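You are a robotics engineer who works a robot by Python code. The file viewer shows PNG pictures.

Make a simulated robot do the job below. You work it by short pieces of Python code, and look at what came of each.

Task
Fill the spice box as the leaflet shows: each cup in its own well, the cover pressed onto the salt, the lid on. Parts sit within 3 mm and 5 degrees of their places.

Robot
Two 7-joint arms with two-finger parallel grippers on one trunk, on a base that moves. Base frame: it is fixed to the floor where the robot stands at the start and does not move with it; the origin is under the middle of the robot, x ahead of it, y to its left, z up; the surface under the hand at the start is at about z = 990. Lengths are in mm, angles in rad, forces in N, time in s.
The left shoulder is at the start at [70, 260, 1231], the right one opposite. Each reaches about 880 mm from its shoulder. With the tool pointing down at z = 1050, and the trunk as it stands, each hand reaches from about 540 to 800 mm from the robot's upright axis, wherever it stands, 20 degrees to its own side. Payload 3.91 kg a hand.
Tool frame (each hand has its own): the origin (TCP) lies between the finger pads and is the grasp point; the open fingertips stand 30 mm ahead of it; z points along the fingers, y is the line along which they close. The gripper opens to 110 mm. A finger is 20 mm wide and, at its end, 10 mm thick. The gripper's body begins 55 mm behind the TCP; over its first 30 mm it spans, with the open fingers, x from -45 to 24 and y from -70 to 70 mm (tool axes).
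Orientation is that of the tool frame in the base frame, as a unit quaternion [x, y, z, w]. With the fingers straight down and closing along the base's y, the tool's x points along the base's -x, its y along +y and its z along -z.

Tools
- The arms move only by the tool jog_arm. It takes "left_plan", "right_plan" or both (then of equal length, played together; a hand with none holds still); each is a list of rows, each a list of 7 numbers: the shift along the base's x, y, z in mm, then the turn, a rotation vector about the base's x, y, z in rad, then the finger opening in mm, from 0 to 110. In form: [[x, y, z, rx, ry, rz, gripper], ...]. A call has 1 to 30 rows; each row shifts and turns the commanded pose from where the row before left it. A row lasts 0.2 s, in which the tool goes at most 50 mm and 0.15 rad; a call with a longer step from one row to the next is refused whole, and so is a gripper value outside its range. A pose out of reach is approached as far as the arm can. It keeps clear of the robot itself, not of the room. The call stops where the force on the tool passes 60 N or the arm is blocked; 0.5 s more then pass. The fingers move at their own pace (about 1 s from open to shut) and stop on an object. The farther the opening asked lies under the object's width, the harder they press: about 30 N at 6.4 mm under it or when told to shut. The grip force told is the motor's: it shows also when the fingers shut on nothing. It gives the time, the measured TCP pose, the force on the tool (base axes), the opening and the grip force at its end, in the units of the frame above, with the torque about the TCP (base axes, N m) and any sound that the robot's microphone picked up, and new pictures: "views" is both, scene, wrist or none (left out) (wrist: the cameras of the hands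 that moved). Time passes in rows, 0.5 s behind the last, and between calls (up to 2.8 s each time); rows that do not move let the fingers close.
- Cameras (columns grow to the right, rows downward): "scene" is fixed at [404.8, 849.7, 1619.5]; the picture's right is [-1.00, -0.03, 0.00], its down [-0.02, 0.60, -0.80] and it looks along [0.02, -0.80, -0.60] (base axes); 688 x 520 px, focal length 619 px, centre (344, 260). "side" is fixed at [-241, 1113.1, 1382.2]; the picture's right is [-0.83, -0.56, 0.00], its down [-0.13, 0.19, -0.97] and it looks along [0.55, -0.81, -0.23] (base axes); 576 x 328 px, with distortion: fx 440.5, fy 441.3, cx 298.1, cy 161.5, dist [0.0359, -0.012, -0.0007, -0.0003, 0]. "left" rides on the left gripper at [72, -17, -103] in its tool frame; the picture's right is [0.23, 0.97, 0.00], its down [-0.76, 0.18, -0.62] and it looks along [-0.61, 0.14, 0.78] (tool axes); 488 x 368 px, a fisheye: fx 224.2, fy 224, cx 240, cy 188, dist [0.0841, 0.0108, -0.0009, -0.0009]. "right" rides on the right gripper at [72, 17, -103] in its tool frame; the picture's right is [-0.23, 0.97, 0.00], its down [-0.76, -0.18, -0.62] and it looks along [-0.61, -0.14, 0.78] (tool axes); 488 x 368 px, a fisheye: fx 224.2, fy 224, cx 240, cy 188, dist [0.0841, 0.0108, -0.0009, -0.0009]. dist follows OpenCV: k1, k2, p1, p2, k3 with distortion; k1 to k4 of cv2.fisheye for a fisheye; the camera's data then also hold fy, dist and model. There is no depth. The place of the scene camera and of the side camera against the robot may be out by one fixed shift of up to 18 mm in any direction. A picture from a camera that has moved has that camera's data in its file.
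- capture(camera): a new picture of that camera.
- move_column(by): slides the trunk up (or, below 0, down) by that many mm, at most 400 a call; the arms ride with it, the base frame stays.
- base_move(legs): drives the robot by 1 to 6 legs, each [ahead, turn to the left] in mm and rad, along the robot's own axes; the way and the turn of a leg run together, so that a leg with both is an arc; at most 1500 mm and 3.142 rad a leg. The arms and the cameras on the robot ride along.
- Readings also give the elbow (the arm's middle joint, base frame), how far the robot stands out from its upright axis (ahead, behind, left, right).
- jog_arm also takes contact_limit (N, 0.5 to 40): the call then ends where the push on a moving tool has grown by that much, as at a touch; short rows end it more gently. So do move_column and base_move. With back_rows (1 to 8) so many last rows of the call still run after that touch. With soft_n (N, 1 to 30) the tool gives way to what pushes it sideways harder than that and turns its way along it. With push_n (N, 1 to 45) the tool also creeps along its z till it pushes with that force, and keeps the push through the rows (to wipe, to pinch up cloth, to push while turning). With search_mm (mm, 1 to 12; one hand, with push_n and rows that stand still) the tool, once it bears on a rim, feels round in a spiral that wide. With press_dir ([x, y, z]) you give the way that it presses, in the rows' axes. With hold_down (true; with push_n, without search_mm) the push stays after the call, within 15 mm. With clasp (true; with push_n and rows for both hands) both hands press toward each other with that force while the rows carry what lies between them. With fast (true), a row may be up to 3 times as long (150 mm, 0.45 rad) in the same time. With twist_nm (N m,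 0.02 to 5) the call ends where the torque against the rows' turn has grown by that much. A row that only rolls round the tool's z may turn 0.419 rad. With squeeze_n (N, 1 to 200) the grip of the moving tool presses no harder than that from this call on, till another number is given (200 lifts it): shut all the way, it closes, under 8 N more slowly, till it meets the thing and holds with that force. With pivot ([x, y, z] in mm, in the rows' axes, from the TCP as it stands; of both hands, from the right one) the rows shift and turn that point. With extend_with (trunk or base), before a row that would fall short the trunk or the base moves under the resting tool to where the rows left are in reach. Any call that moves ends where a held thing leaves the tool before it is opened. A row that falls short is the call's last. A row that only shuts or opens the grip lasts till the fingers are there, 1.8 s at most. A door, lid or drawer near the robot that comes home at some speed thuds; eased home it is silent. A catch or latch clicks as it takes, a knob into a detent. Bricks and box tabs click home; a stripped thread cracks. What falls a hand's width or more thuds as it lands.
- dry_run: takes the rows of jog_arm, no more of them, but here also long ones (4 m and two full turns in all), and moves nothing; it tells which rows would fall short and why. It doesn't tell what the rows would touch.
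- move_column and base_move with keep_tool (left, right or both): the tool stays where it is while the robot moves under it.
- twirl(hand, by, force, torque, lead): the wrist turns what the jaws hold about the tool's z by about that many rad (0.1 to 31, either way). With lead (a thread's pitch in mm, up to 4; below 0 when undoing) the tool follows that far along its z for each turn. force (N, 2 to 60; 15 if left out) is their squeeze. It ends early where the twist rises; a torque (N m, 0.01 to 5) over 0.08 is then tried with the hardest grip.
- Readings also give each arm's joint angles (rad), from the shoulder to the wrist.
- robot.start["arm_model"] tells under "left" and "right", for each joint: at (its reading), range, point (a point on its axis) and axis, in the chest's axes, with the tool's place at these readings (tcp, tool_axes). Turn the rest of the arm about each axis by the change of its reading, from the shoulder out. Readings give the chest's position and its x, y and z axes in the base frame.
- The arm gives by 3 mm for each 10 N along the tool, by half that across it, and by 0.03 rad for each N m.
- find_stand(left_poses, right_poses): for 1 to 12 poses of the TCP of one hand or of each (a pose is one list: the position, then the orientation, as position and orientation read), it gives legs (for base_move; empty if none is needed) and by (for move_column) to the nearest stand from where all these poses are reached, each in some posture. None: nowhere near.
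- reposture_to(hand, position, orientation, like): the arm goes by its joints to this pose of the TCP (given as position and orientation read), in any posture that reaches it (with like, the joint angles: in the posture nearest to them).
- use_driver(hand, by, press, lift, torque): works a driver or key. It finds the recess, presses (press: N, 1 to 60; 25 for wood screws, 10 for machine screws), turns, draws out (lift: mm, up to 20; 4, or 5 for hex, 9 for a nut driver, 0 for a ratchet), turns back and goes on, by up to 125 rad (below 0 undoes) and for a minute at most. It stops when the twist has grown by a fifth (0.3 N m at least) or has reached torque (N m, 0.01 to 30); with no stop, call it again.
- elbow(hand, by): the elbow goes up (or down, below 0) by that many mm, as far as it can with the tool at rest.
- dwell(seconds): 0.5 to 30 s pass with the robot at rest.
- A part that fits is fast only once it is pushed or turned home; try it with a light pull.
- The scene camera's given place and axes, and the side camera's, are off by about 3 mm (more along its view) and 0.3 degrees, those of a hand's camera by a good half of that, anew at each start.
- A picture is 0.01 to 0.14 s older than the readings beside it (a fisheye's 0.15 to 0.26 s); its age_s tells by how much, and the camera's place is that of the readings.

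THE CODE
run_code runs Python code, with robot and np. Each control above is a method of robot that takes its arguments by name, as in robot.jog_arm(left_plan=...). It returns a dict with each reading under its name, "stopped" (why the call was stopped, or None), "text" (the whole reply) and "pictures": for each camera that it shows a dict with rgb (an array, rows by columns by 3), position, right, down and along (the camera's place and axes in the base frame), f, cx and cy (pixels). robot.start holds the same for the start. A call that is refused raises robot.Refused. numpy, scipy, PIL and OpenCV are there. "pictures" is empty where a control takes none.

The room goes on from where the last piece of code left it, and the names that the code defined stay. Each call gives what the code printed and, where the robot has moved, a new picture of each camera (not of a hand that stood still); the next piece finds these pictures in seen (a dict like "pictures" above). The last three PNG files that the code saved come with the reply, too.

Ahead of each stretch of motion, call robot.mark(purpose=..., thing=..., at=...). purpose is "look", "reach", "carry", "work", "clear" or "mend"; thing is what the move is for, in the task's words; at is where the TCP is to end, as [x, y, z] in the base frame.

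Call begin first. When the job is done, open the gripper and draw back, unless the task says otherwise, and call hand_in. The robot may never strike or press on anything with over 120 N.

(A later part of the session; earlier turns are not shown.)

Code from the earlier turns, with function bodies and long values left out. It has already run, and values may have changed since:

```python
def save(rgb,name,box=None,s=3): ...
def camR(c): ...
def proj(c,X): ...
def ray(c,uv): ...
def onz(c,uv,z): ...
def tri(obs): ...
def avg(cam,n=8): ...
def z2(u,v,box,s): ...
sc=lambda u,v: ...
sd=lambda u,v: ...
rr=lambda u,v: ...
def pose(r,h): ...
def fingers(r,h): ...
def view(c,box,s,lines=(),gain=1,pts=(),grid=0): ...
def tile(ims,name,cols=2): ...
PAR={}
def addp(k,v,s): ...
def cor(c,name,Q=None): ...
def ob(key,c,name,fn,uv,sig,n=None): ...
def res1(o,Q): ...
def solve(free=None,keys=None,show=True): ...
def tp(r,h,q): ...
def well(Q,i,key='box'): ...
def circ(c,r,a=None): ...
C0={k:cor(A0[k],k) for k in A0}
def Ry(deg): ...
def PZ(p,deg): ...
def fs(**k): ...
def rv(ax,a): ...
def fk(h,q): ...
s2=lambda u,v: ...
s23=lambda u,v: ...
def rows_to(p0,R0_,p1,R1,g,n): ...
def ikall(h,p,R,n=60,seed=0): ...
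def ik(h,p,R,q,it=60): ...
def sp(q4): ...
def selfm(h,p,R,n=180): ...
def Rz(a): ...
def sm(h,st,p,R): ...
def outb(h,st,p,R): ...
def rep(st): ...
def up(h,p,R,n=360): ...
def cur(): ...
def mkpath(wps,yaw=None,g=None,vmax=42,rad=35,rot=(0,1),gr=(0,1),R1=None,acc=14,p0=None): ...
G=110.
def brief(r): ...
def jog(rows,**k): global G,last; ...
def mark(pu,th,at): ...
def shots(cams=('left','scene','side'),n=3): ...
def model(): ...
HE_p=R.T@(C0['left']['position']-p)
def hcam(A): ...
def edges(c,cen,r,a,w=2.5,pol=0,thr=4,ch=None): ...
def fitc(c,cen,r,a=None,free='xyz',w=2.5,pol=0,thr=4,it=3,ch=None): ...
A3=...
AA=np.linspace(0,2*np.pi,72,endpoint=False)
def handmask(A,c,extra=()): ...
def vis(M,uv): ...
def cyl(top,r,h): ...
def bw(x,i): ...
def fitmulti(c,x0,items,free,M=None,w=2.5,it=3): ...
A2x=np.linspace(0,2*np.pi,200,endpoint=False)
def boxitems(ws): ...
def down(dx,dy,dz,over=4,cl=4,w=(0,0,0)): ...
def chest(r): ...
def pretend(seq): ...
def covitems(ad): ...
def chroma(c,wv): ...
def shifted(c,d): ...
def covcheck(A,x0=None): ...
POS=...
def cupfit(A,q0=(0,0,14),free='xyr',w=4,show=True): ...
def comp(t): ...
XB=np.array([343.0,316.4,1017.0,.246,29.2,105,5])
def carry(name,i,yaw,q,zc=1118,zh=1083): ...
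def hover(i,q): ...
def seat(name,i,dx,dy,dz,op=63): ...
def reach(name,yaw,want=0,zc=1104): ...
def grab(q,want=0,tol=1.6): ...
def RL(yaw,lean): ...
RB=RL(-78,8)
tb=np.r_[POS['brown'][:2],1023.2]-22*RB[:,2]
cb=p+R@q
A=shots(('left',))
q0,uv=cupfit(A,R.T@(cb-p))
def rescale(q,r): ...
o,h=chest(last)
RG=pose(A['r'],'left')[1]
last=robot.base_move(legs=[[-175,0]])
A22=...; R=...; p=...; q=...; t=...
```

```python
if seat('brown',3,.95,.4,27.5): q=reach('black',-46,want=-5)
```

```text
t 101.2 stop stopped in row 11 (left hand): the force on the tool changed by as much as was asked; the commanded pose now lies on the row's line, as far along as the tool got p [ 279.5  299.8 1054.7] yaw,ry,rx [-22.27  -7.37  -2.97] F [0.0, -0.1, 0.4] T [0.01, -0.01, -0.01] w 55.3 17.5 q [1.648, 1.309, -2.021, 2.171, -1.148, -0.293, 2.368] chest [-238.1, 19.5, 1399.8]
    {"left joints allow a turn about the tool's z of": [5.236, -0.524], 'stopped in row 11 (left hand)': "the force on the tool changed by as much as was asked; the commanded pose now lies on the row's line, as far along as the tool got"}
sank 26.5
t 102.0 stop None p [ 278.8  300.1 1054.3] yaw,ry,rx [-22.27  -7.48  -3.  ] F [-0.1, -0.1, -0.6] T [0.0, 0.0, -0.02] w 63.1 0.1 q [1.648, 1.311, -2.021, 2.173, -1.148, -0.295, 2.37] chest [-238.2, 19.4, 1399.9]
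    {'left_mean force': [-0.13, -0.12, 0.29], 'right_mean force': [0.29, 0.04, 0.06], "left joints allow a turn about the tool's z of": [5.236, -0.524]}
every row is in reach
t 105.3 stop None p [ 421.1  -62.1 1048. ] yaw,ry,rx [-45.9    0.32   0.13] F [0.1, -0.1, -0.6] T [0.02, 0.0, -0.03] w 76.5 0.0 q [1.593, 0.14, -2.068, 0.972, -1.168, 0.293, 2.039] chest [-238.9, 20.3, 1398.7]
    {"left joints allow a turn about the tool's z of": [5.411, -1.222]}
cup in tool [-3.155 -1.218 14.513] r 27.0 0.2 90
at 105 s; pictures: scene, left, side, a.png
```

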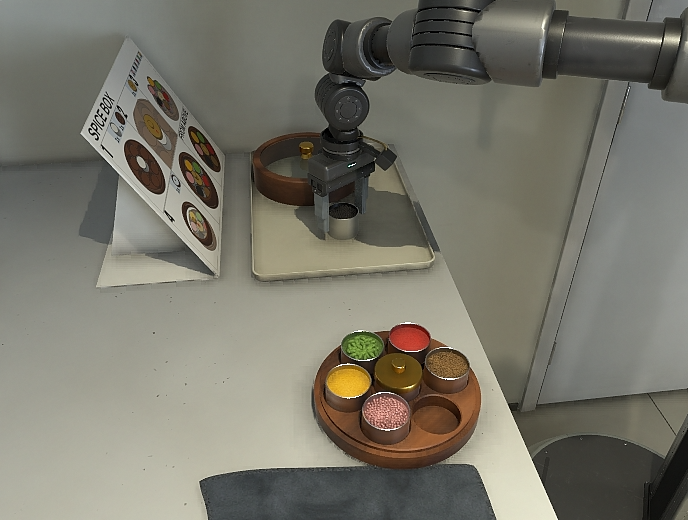

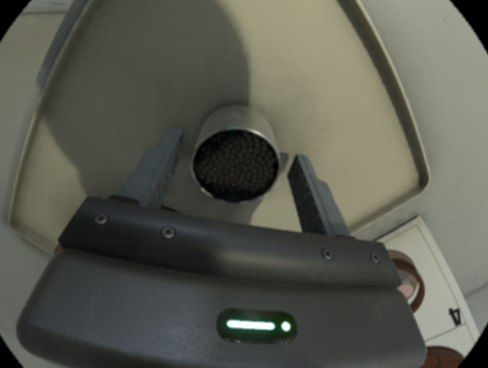

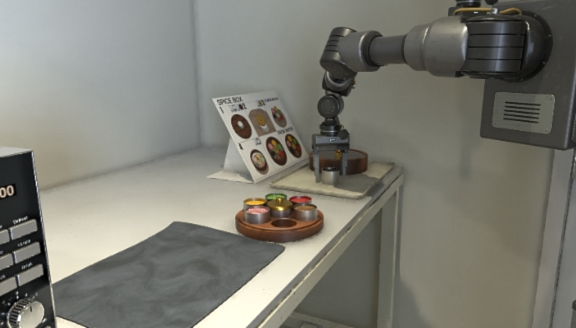

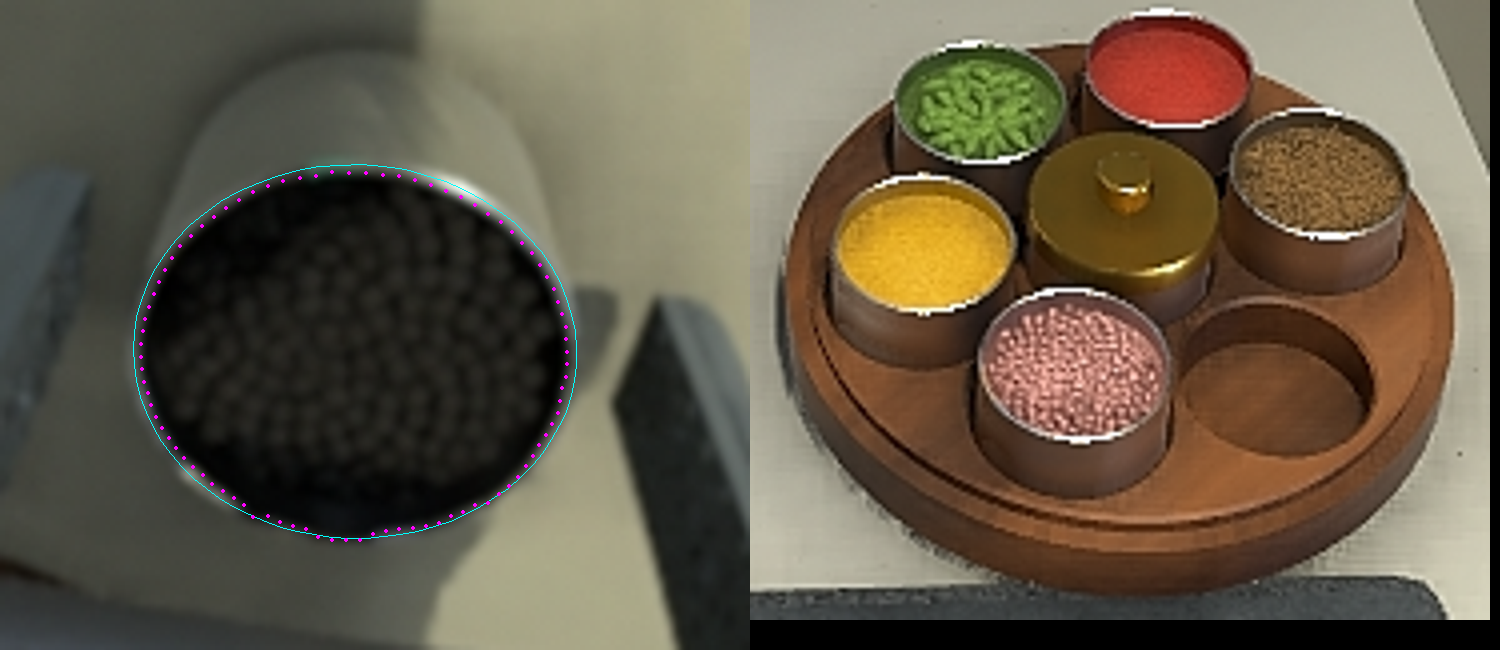

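```python
q=rescale(q,27.0); print(q); XB[:2]=[340.8,315.8]; XB[3]=.258
q0=grab(q,want=-4.8)
if 52<last['left_gripper_width']<58:
    carry('black',2,-45.2,q0,zc=1126,zh=1082); A23,q,xb=hover(2,q0); print('grip diff',cur()[1]@(q-q0))
```

```text
[-2.386 -1.369 13.336]
t 107.0 stop None p [ 419.4  -60.2 1048.9] yaw,ry,rx [-45.8    0.21   0.09] F [0.7, 0.1, -0.1] T [0.02, 0.03, 0.0] w 55.0 17.5 q [1.595, 0.152, -2.058, 1.0, -1.169, 0.279, 2.051] chest [-238.6, 20.1, 1398.7]
    {"left joints allow a turn about the tool's z of": [5.411, -1.222]}
cup in tool [-3.955  0.099 13.339] r 26.58 0.2 90
every row is in reach
t 110.7 stop None p [ 288.3  364.9 1083.5] yaw,ry,rx [-45.39  -0.02  -0.26] F [0.0, 0.1, -1.1] T [-0.01, -0.01, 0.0] w 55.0 18.2 q [1.859, 1.388, -2.119, 2.026, -1.309, -0.068, 1.775] chest [-238.1, 19.7, 1401.6]
    {"left joints allow a turn about the tool's z of": [4.712, -1.222]}
cup in tool [-3.763  0.004 13.339] r 26.44 0.2 90
box hand [ 341.269  315.824 1017.156    0.258] 0.11 52 -> move [ 5.237 -0.914] rim over box 53.017800186172735
box scene [ 339.369  315.111 1017.       0.269] 0.3
grip diff [-0.203  0.069 -0.   ]
at 111 s; pictures: scene, left, side, a.png, b.png
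```

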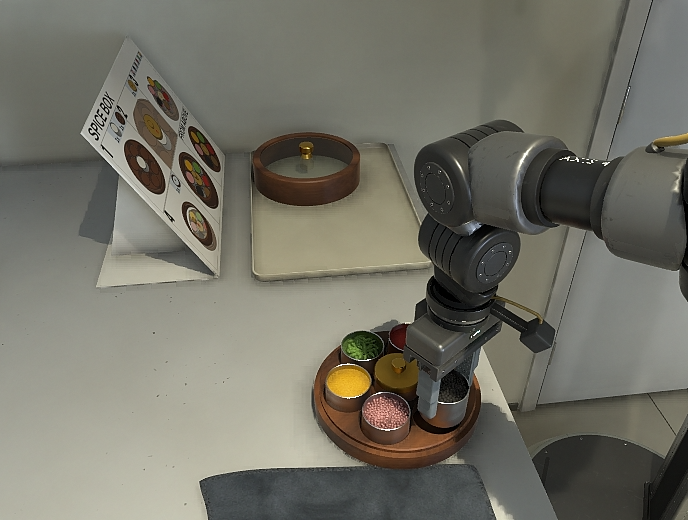

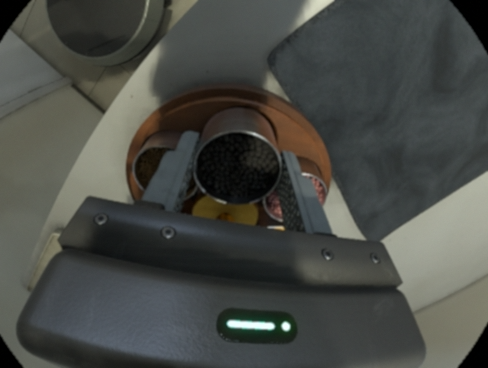

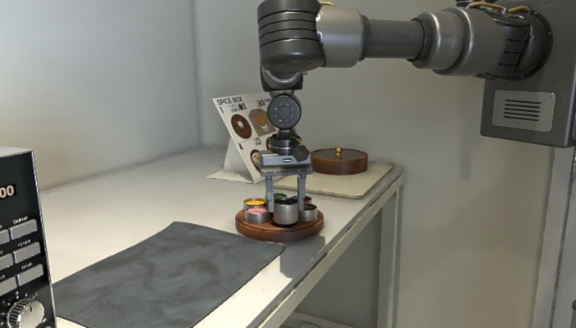

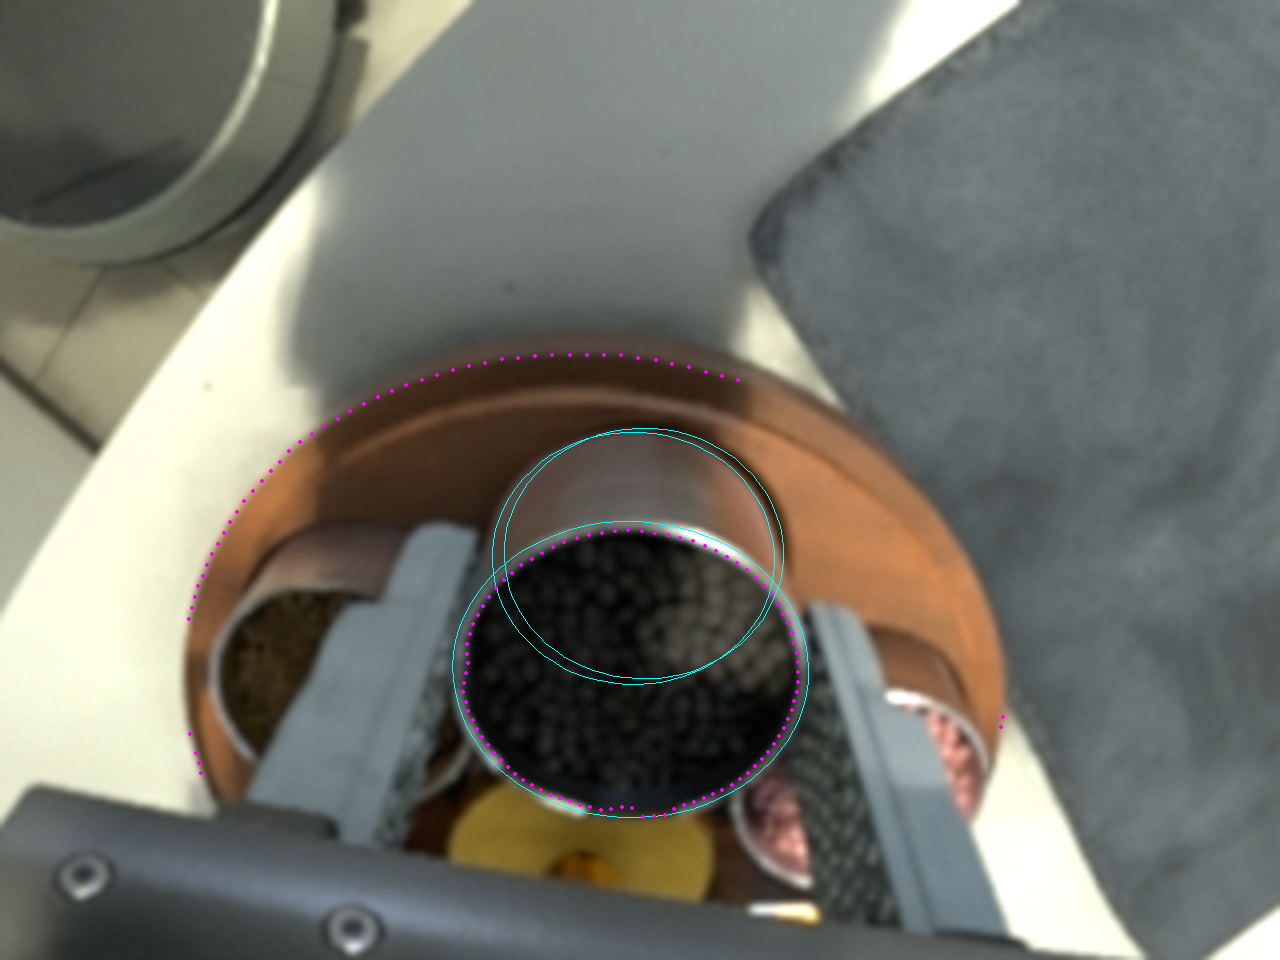

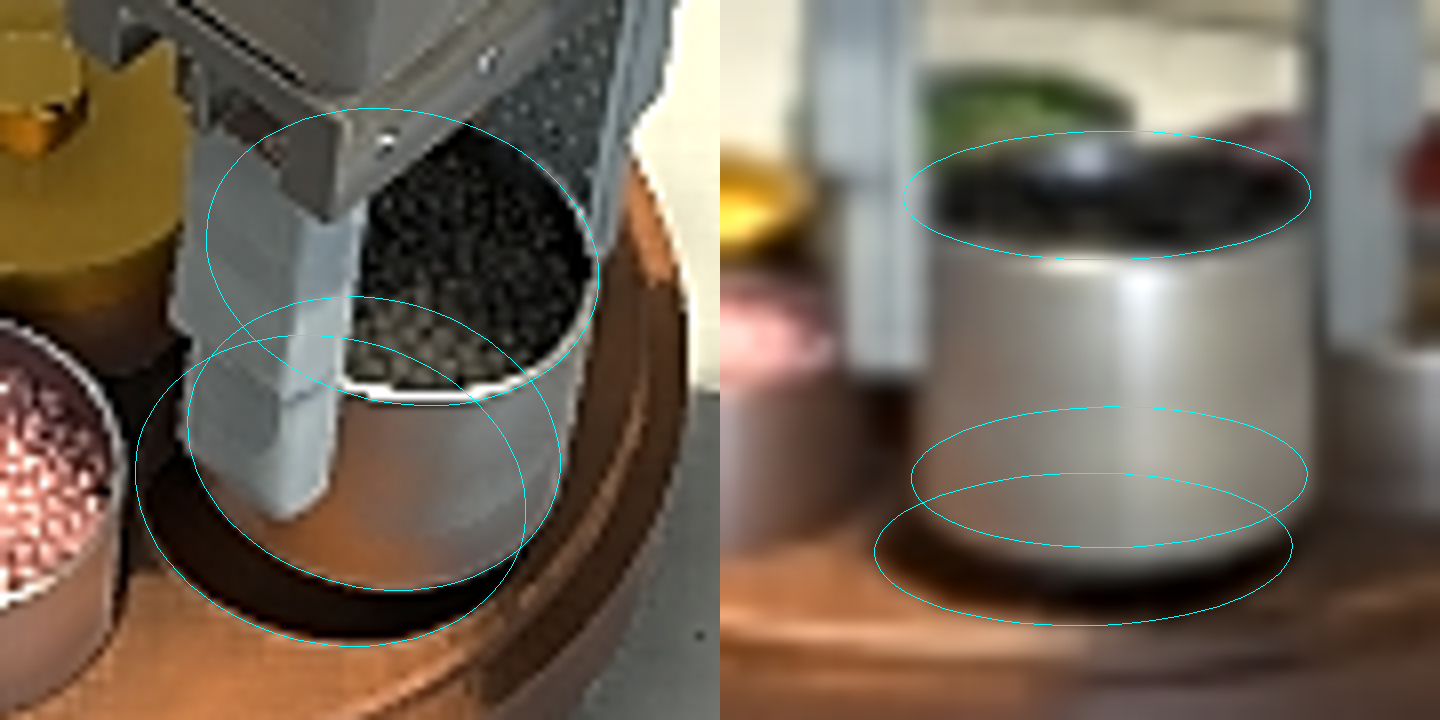

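```python
cs=cor(A23['scene'],'scene'); p,R=cur(); q1=rescale(q0,26.58); cc=p+R@q1; print(q1,cc)
cs22=cor(A22['scene'],'scene'); w22,uv22,e=fitc(cs22,[294,361,1019.185],29.2,free='xy',pol=1,w=1.5); print('well before brown',w22,e)
M=handmask(A23,cs,[cyl(cc+[-2,1,2],27,40)])
w23,uv23,e=fitmulti(cs,w22,[((lambda x:(x[:3],x[3])),A2x,1,3)],[0,1],M,w=1.5); print('well now',w23,e,len(uv23))
c2=dict(cs); c2['rgb']=np.repeat(cs['rgb'].min(-1)[...,None],3,-1)
xr,uvr,e=fitmulti(c2,np.r_[cc[:2]+[-2,1],1019.185+52.2,26.6],[((lambda x:(x[:3],x[3])),A2x,1,5)],[0,1],handmask(A23,cs),w=1.5); print('rim',xr,e,len(uvr),'move',w23[:2]-xr[:2],w22[:2]-xr[:2])
tile([view(cs,(400,360,490,450),8,[circ(w23[:3],29.2),circ(xr[:3],28),circ(xr[:3]-[0,0,40],27.7)],1.4,pts=np.r_[uv23,uvr]),view(cs22,(400,360,490,450),8,[circ(w22[:3],29.2)],1.4,pts=uv22)],'a.png')
```

```text
[-4.393  0.193 13.997] [ 291.527  361.845 1069.518]
well before brown [ 295.436  362.324 1019.185   29.2  ] 0.1
well now [ 295.156  361.662 1019.185   29.2  ] 0.11 76
rim [ 289.653  361.511 1071.385   26.6  ] 0.11 44 move [5.503 0.151] [5.783 0.813]
at 111 s; pictures: a.png
```

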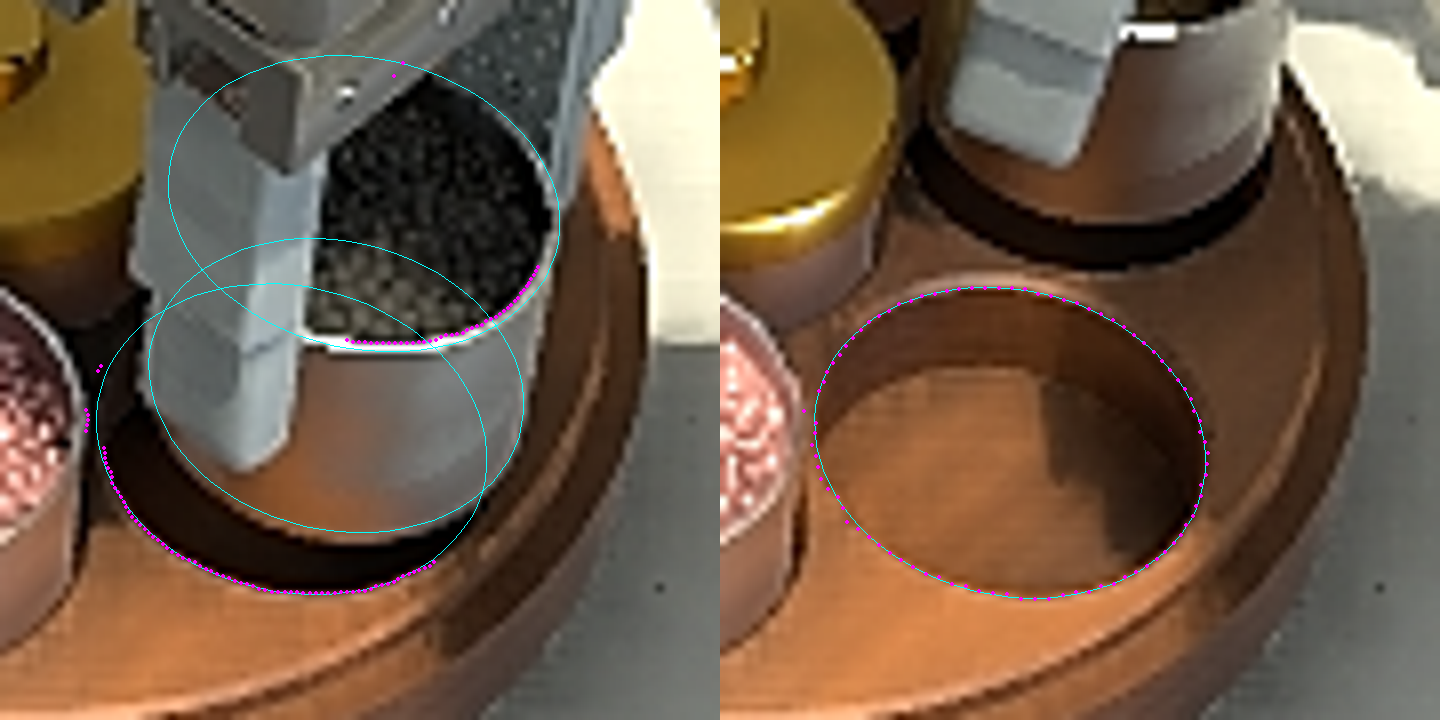

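```python
if seat('black',2,4.9,-.1,28,op=60):
    p,R=cur(); jog(mkpath([p+[0,0,48],p+[12,-30,72]],rad=16)); A24=shots(('left','scene','side','right'))
    c=hcam(A24); c2=dict(c); c2['rgb']=np.repeat(c['rgb'].min(-1)[...,None],3,-1)
    for j in(1,2,3):
        x_,_,e=fitmulti(c2,np.r_[bw(XB,j)+[0,0,24],26.7],[((lambda x:(x[:3],x[3])),AA,1,3)],[0,1,2],handmask(A24,c),w=3); print(j,x_[:3]-bw(XB,j),e)
    view(c,(100,0,380,230),5,gain=1.4).save('a.png')
```

```text
t 113.3 stop stopped in row 10 (left hand): the force on the tool changed by as much as was asked; the commanded pose now lies on the row's line, as far along as the tool got p [ 293.3  364.1 1055.5] yaw,ry,rx [-45.39   0.04  -0.11] F [-0.9, 0.1, 1.2] T [0.03, 0.01, 0.01] w 55.0 17.5 q [1.773, 1.36, -2.136, 1.972, -1.213, -0.101, 1.744] chest [-237.8, 19.8, 1401.6]
    {"left joints allow a turn about the tool's z of": [4.712, -1.222], 'stopped in row 10 (left hand)': "the force on the tool changed by as much as was asked; the commanded pose now lies on the row's line, as far along as the tool got"}
sank 28.0
t 114.3 stop None p [ 293.8  363.7 1055.1] yaw,ry,rx [-45.28   0.04  -0.11] F [0.1, -0.7, 1.0] T [-0.05, 0.0, 0.0] w 59.6 0.1 q [1.772, 1.361, -2.136, 1.972, -1.213, -0.103, 1.744] chest [-237.9, 19.6, 1401.6]
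    {'left_mean force': [-0.2, -0.04, 0.01], 'right_mean force': [-0.01, -0.05, -0.17], "left joints allow a turn about the tool's z of": [4.712, -1.222]}
t 115.8 stop None p [ 306.2  334.4 1125.6] yaw,ry,rx [-45.28  -0.11  -0.04] F [-0.3, 0.0, -0.4] T [-0.01, 0.0, -0.01] w 59.6 0.0 q [1.899, 1.311, -2.018, 2.032, -1.419, 0.017, 1.864] chest [-238.0, 20.0, 1401.6]
    {"left joints allow a turn about the tool's z of": [4.887, -1.047]}
1 [ 6.057  0.359 17.815] 0.33
2 [ 1.825 -1.548 20.461] 0.1
3 [ 1.484 -3.802 19.185] 0.1
at 116 s; pictures: scene, left, side, a.png
```

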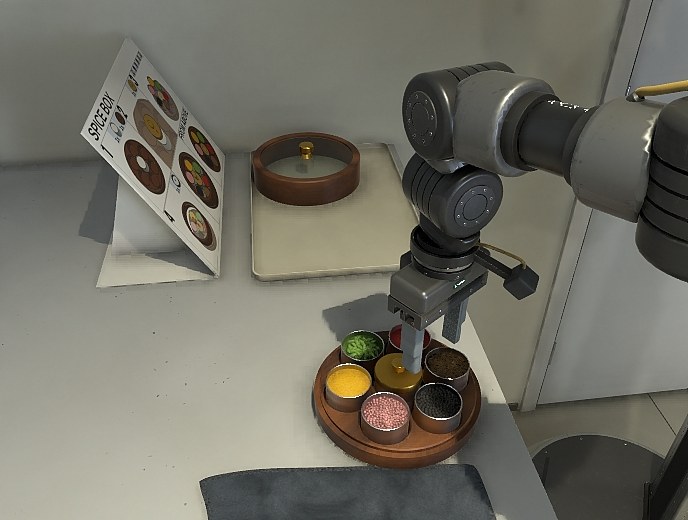

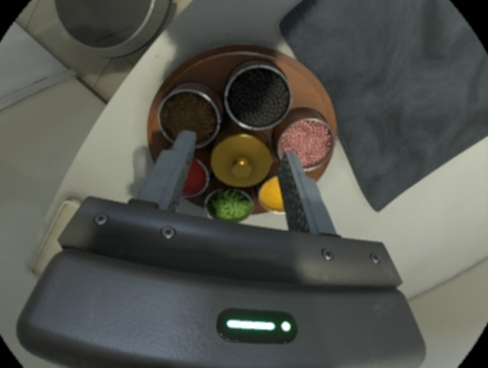

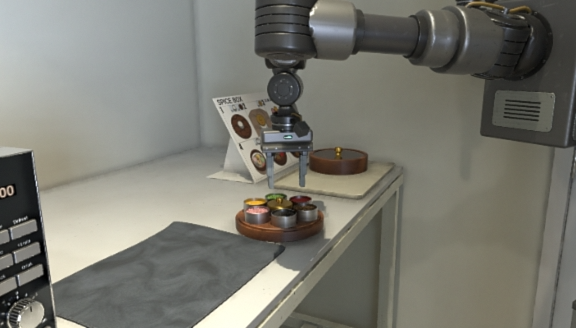

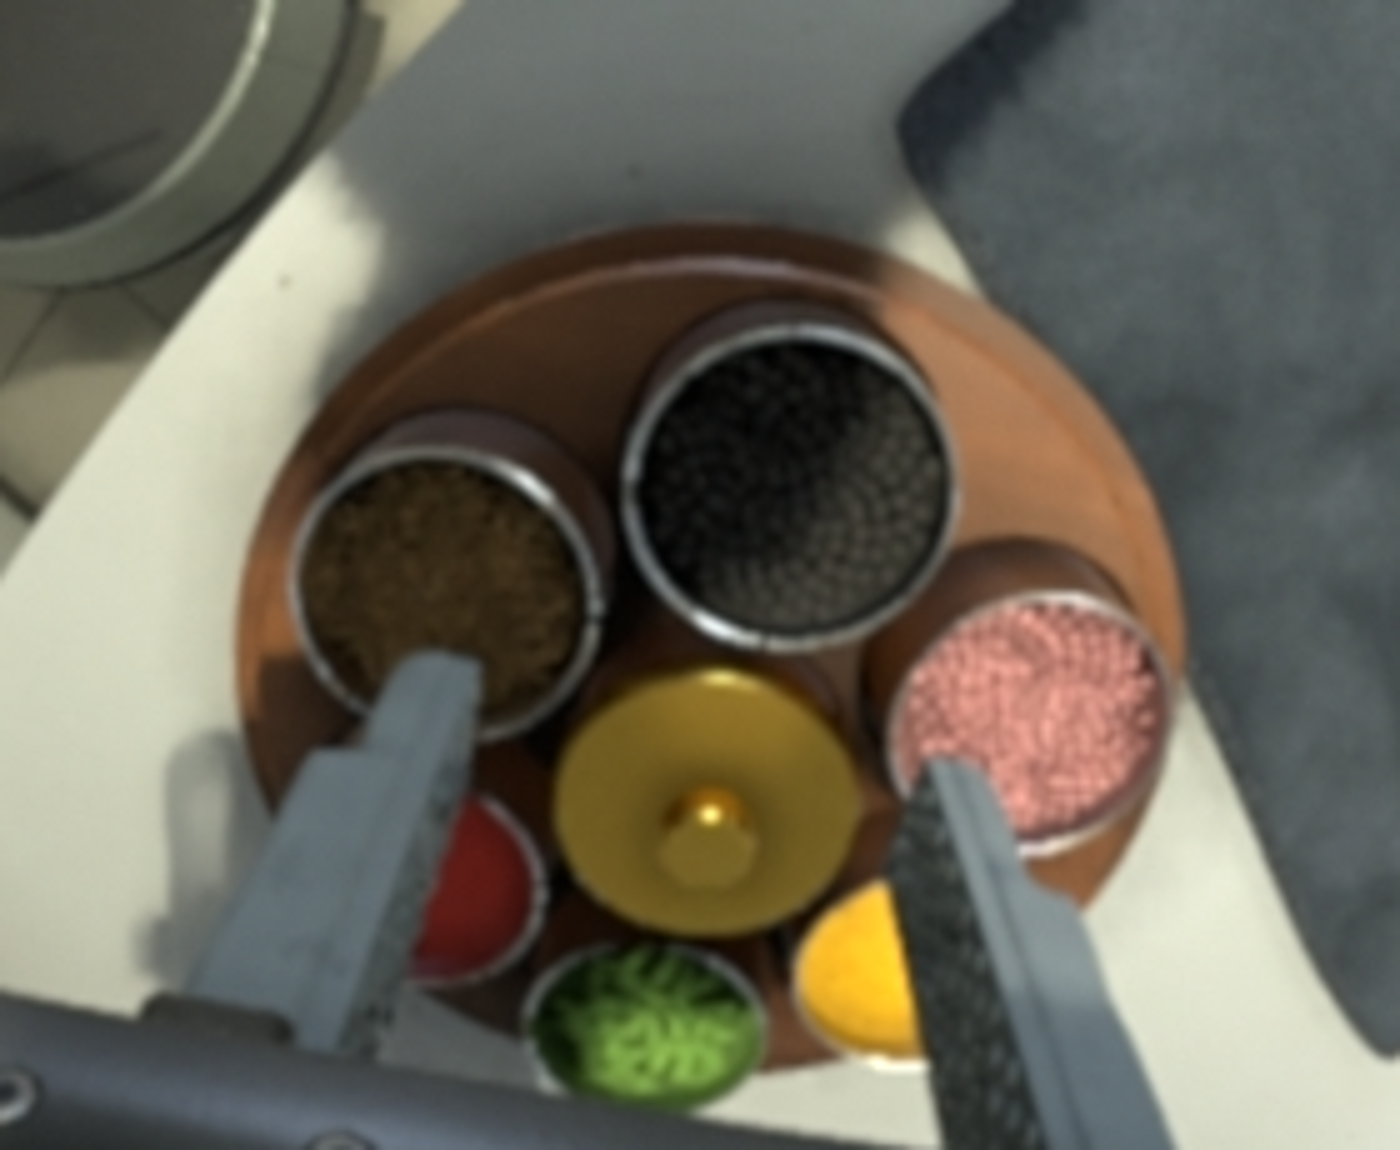

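```python
o,h=chest(last); print(o,np.degrees(h))
ST=lambda f:(o[0]+f*np.cos(h),o[1]+f*np.sin(h),np.degrees(h))
for f in(145,160,175):
    print(f); pretend([('l',ST(f),[496,-250,1130],-45),('l',ST(f),[496,-250,1076],-45),('l',ST(f),[494,-245,1130],-45),('l',ST(f),[470,-150,1162],-45),('b',ST(f),[340,316,1162],-45),('b',ST(f),[340,316,1095],-45)])
for f in(120,90,60):
    print(f); pretend([('l',ST(f),[440,-100,1162],-45),('b',ST(f),[335,318,1165],-45),('b',ST(f),[335,318,1095],-45)])
# lid size from earlier pictures
addp('lid',[496,-250,993,104.5,50],[10,10,1,3,5])
def liditems(ad): return [((lambda x:(x[:3]+[0,0,x[4]],x[3])),ad+np.linspace(-1.5,1.5,90),1,3),((lambda x:(x[:3],x[3])),ad+np.pi+np.linspace(-1.4,1.4,90),1,3)]
for nm,A in(('scene',A24),('side',A24),('right',A3)):
    c=cor(A[nm],nm); ad=np.arctan2(*(PAR['lid'][:3]-c['position'])[[1,0]])
    print(nm,fitmulti(c,PAR['lid'],liditems(ad),[0,1,3,4] if nm=='scene' else [0,1,3],w=2)[::2])
```

```text
[-238.    20.  1401.6] -21.88333806470268
145
[(1, 'l'), (2, 'l'), (3, 'l'), (4, 'l'), (5, 'b'), (6, 'b')]
left hand would fall short: row 5, 6 (row 5: joint 3, 5 at its end (1 is at the shoulder); short by 33.0 mm and 0.0 rad; another posture of the arm reaches the last pose; with extend_with the robot looks for a place from which the rows are in reach)
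160
[(1, 'l'), (2, 'l'), (3, 'l'), (4, 'l'), (5, 'b'), (6, 'b')]
left hand would fall short: row 5, 6 (row 5: joint 3, 4, 5 at its end (1 is at the shoulder); short by 43.0 mm and 0.0 rad; another posture of the arm reaches the last pose; with extend_with the robot looks for a place from which the rows are in reach)
175
[(1, 'l'), (2, 'l'), (3, 'l'), (4, 'l'), (5, 'b'), (6, 'b')]
left hand would fall short: row 5, 6 (row 5: joint 3, 4 at its end (1 is at the shoulder); short by 96.0 mm and 0.0 rad; another posture of the arm reaches the last pose; with extend_with the robot looks for a place from which the rows are in reach)
120
[(1, 'l'), (2, 'b'), (3, 'b')]
left hand would fall short: row 2 (row 2: joint 3, 5 at its end (1 is at the shoulder); short by 18.0 mm and 0.0 rad; another posture of the arm reaches the last pose; with extend_with the robot looks for a place from which the rows are in reach)
90
[(1, 'l'), (2, 'b'), (3, 'b')]
every row is in reach
60
[(1, 'l'), (2, 'b'), (3, 'b')]
every row is in reach
scene (array([ 496.358, -251.152,  993.   ,  105.458,   51.078]), np.float64(0.1))
side (array([ 493.111, -246.589,  993.   ,  104.728,   50.   ]), np.float64(0.1))
right (array([ 498.057, -251.779,  993.   ,  104.976,   50.   ]), np.float64(0.1))
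at 116 s; pictures: scene, side
```

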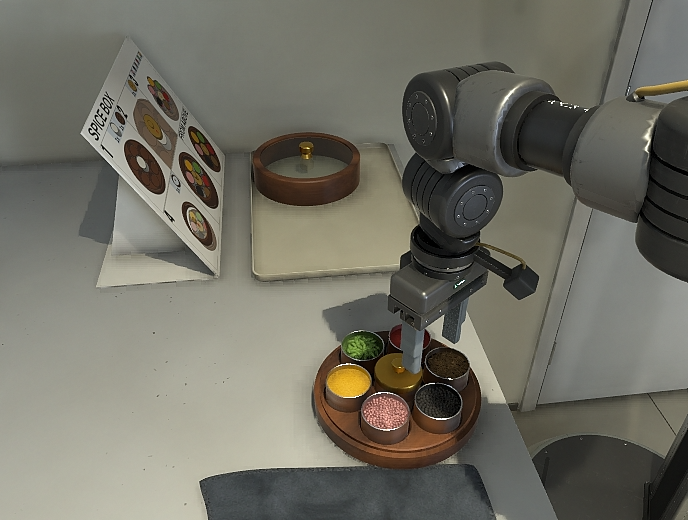

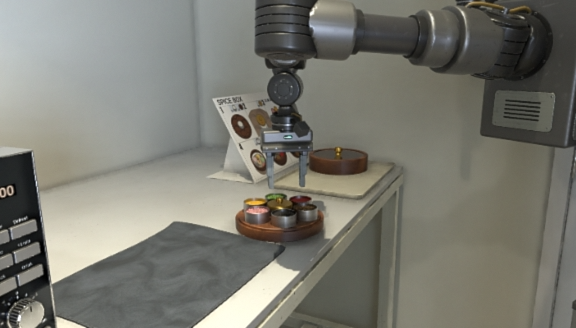

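```python
LK=np.array([497,-250.7]); mark('reach','lid',np.r_[LK,1078])
last=robot.base_move(legs=[[160,0]]); brief(last); print(last['robot x, y, heading'])
if not last['stopped']:
    t=comp(np.r_[LK,1110]); rows=mkpath([t+[0,25,16],t],-45,48,rad=25,gr=(0,.6)); dr=robot.dry_run(left_plan=rows+[[0,0,-35,0,0,0,48]])['text']; print(dr)
    if 'every row' in dr:
        jog(rows); A25=shots(); c=hcam(A25)
        L=[circ(np.r_[LK,1068],14),circ(np.r_[LK,1054],14),circ(np.r_[LK,1044],105),circ(np.r_[LK,1044],91)]
        view(c,(80,0,400,240),4.5,L,1.5).save('a.png'); F=fingers(last,'left')
        tile([view(cor(A25['scene'],'scene'),(282,120,332,170),15,L+F,1.5),view(cor(A25['side'],'side'),(322,135,352,165),25,L+F,1.5),view(A25['scene'],(305,310,490,475),4),view(A25['side'],(230,185,330,250),7.5)],'b.png')
```

```text
t 117.4 stop None p [ 450.2  276.4 1129.3] yaw,ry,rx [-45.28  -0.06  -0.15] F [-0.8, -0.8, 0.6] T [0.02, -0.03, 0.0] w 59.6 0.1 q [1.901, 1.312, -2.018, 2.033, -1.421, 0.019, 1.866] chest [-93.3, -37.6, 1400.5]
[-91.7, -40.5, -0.38]
every row is in reach
t 121.0 stop None p [ 501.6 -251.9 1108.2] yaw,ry,rx [-45.28   0.11   0.04] F [0.4, 0.3, -0.6] T [0.03, 0.0, 0.0] w 47.9 0.1 q [1.688, -0.192, -2.14, 0.813, -1.201, 0.483, 2.225] chest [-91.8, -38.8, 1400.2]
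    {"left joints allow a turn about the tool's z of": [5.585, -1.047]}
at 121 s; pictures: scene, right, left, side, a.png, b.png
```

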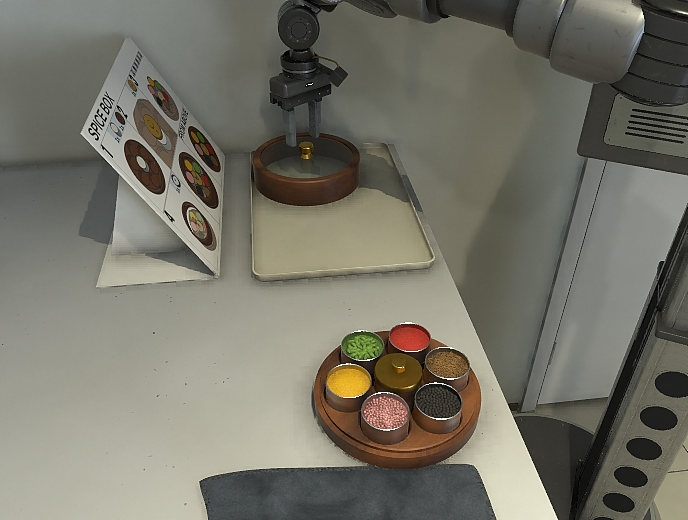

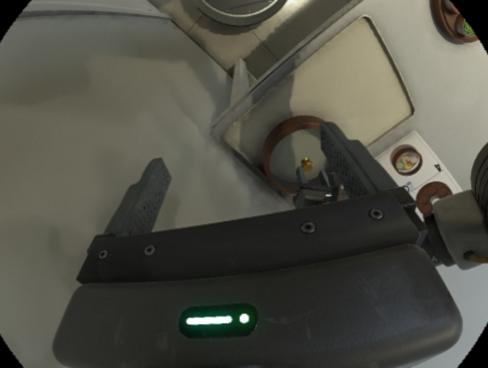

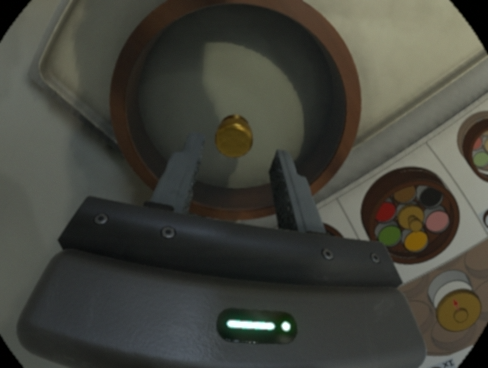

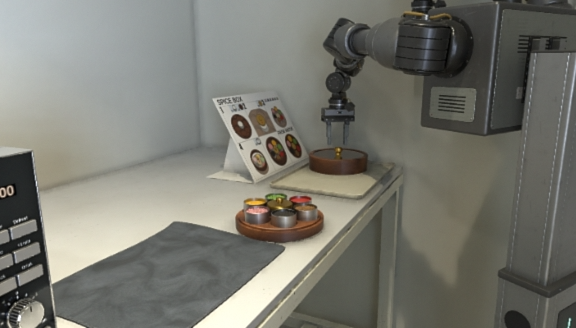

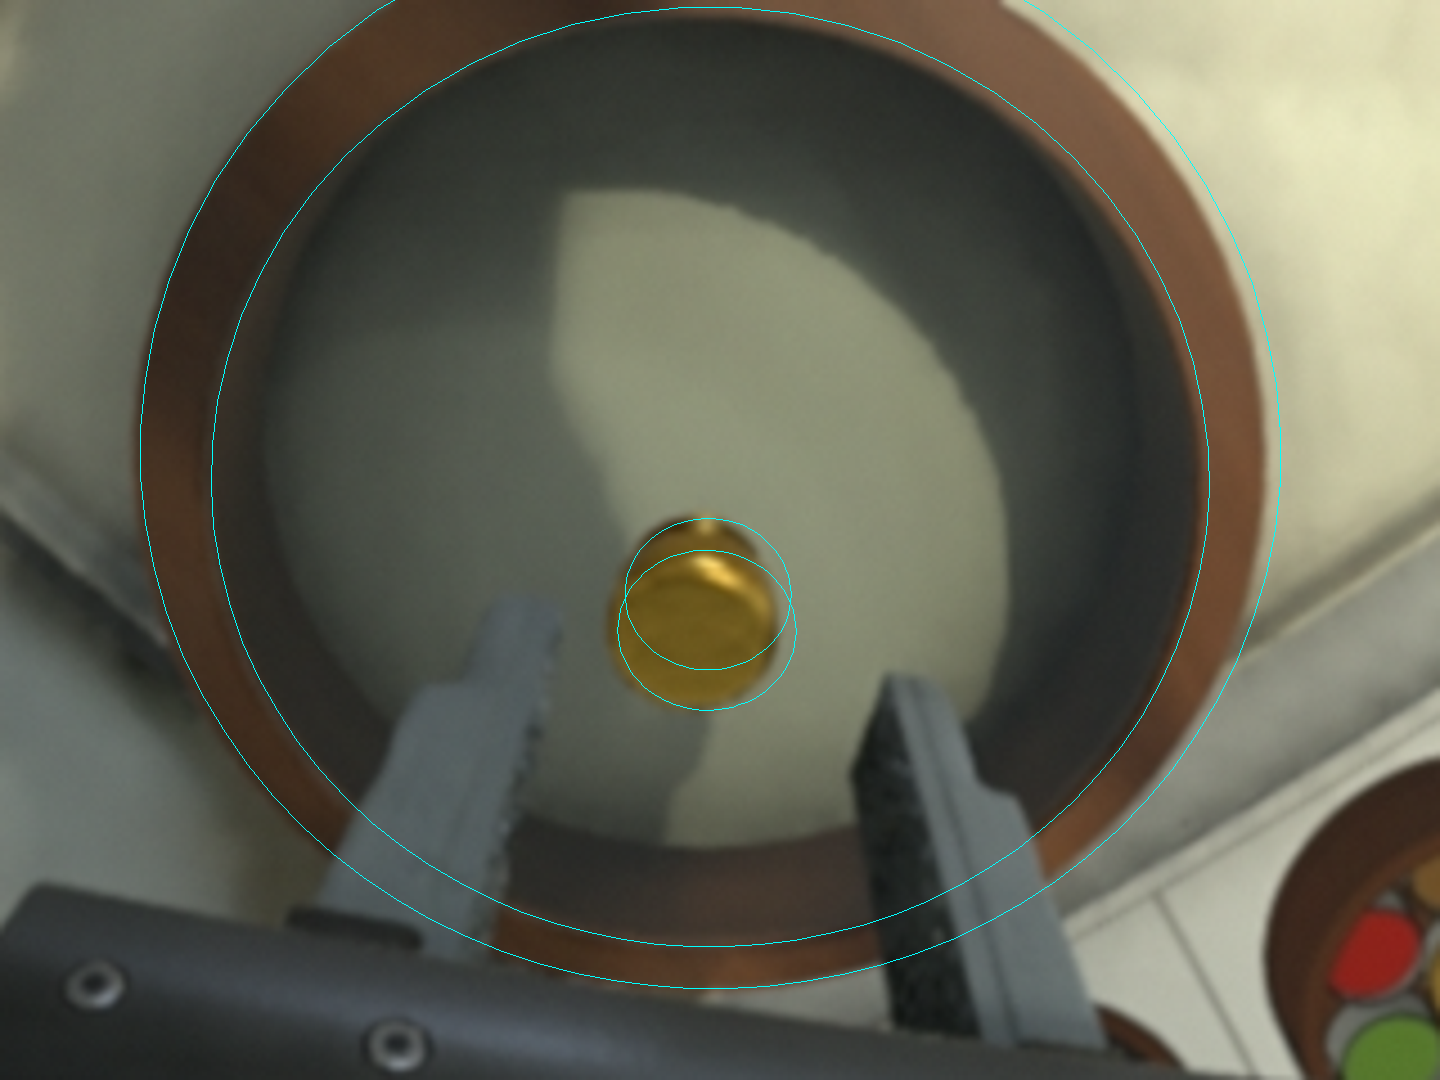

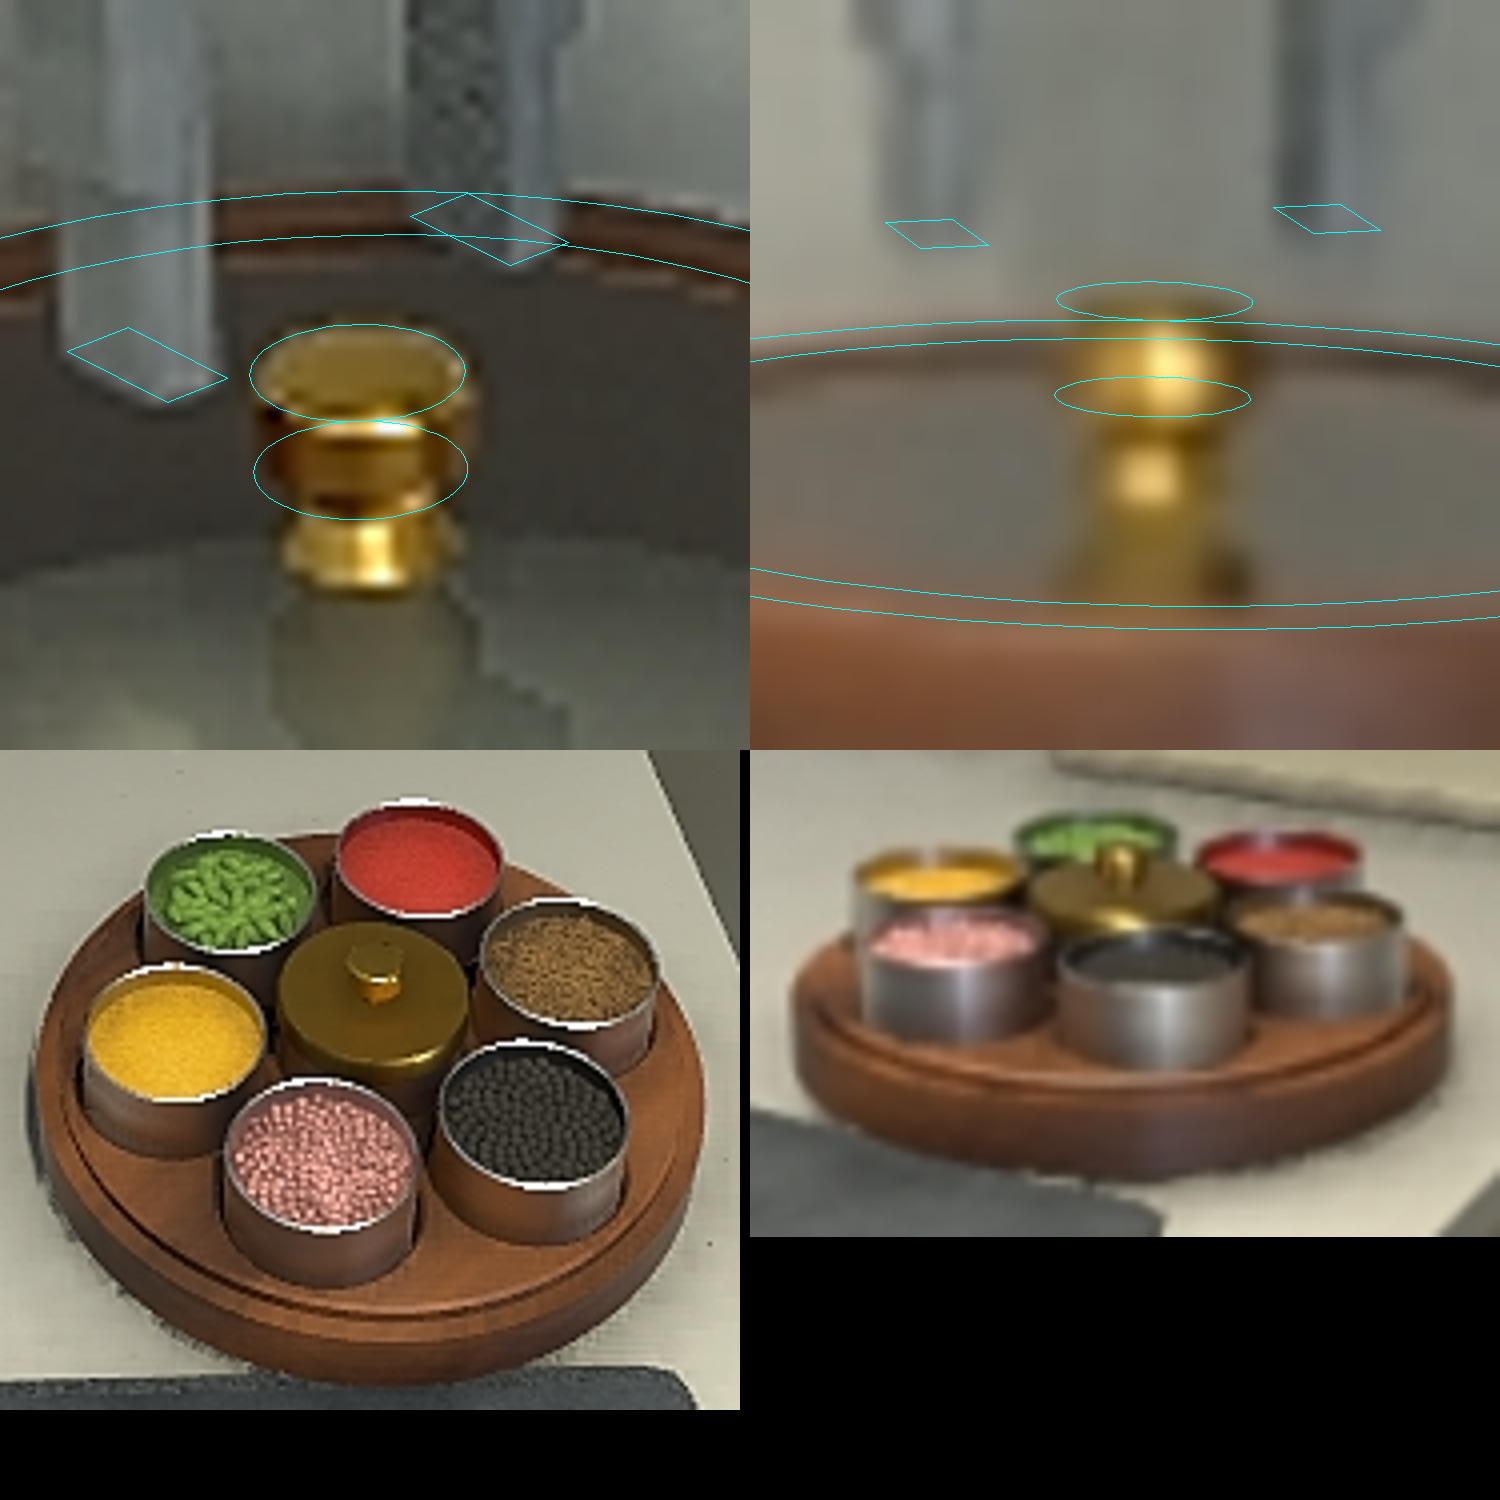

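```python
cs=cor(A25['scene'],'scene'); csd=cor(A25['side'],'side'); red=[1,-.5,-.5]
def shell(ad,pol=-1): return [((lambda x:(x[:3]+[0,0,x[4]],x[3])),ad+np.linspace(-1.5,1.5,90),pol,2),((lambda x:(x[:3],x[3])),ad+np.pi+np.linspace(-1.4,1.4,90),pol,2)]
ex=[cyl(bw(XB,j)+[0,0,28],29,28) for j in range(7)]
def boxshell(c,M=None,free=[0,1]):
    x0=np.array([340,317,991.5,105.3,22.5]); ad=np.arctan2(*(x0[:3]-c['position'])[[1,0]]); return fitmulti(chroma(c,red),x0,shell(ad),free,M,w=3)
b0=boxshell(C0['scene'],handmask(A25,cs,ex))[0]; b1,uvb,e=boxshell(cs,handmask(A25,cs,ex)); print('box shift',b1[:2]-b0[:2],b0,b1,e)
BS=np.array([341.88,318.0])+b1[:2]-b0[:2]
c2=dict(cs); c2['rgb']=np.repeat(cs['rgb'].min(-1)[...,None],3,-1); xq=np.r_[BS,1019.185,.262]
for j in range(6):
    x_,_,e=fitc(c2,bw(xq,j)+[0,0,23.5],26.6,free='xy',pol=1,w=1.5); print(j,x_[:2]-bw(xq,j)[:2],e)
def lidhand(A,x0,free=[0,1,2,4]):
    c=hcam(A); it=[((lambda x:(x[:3],x[3])),A2x,-1,1.5),((lambda x:(x[:3]-[0,0,1],x[4])),A2x,1,1.5)]
    return fitmulti(chroma(c,red),x0,it,free,handmask(A,c),w=4)
xl,uv,e=lidhand(A25,[495.5,-252,1042,105.2,91]); print('lid',xl,e)
xk,uvk,e=fitc(chroma(hcam(A25),[-.3,1.3,-1]),[495.5,-252,1065],14,a=np.radians(-33)+np.linspace(-1.6,1.6,50),free='xyr',pol=-1); print('knob',xk,e)
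view(hcam(A25),(355,150,488,368),6,gain=1.8).rotate(180).save('a.png')
```

```text
box shift [-1.763 -0.915] [341.35  315.624 991.5   105.3    22.5  ] [339.587 314.709 991.5   105.3    22.5  ] 0.3
0 [-0.117 -1.483] 0.51
1 [ 1.217 -1.406] 0.2
2 [-0.22  -1.663] 0.1
3 [-0.941 -1.761] 0.22
4 [-1.432 -2.088] 0.1
5 [-0.317 -1.189] 0.29
lid [ 497.09  -253.341 1042.861  105.2     91.925] 0.39
knob [ 497.58  -254.133 1065.      12.739] 0.11
at 121 s; pictures: a.png
```

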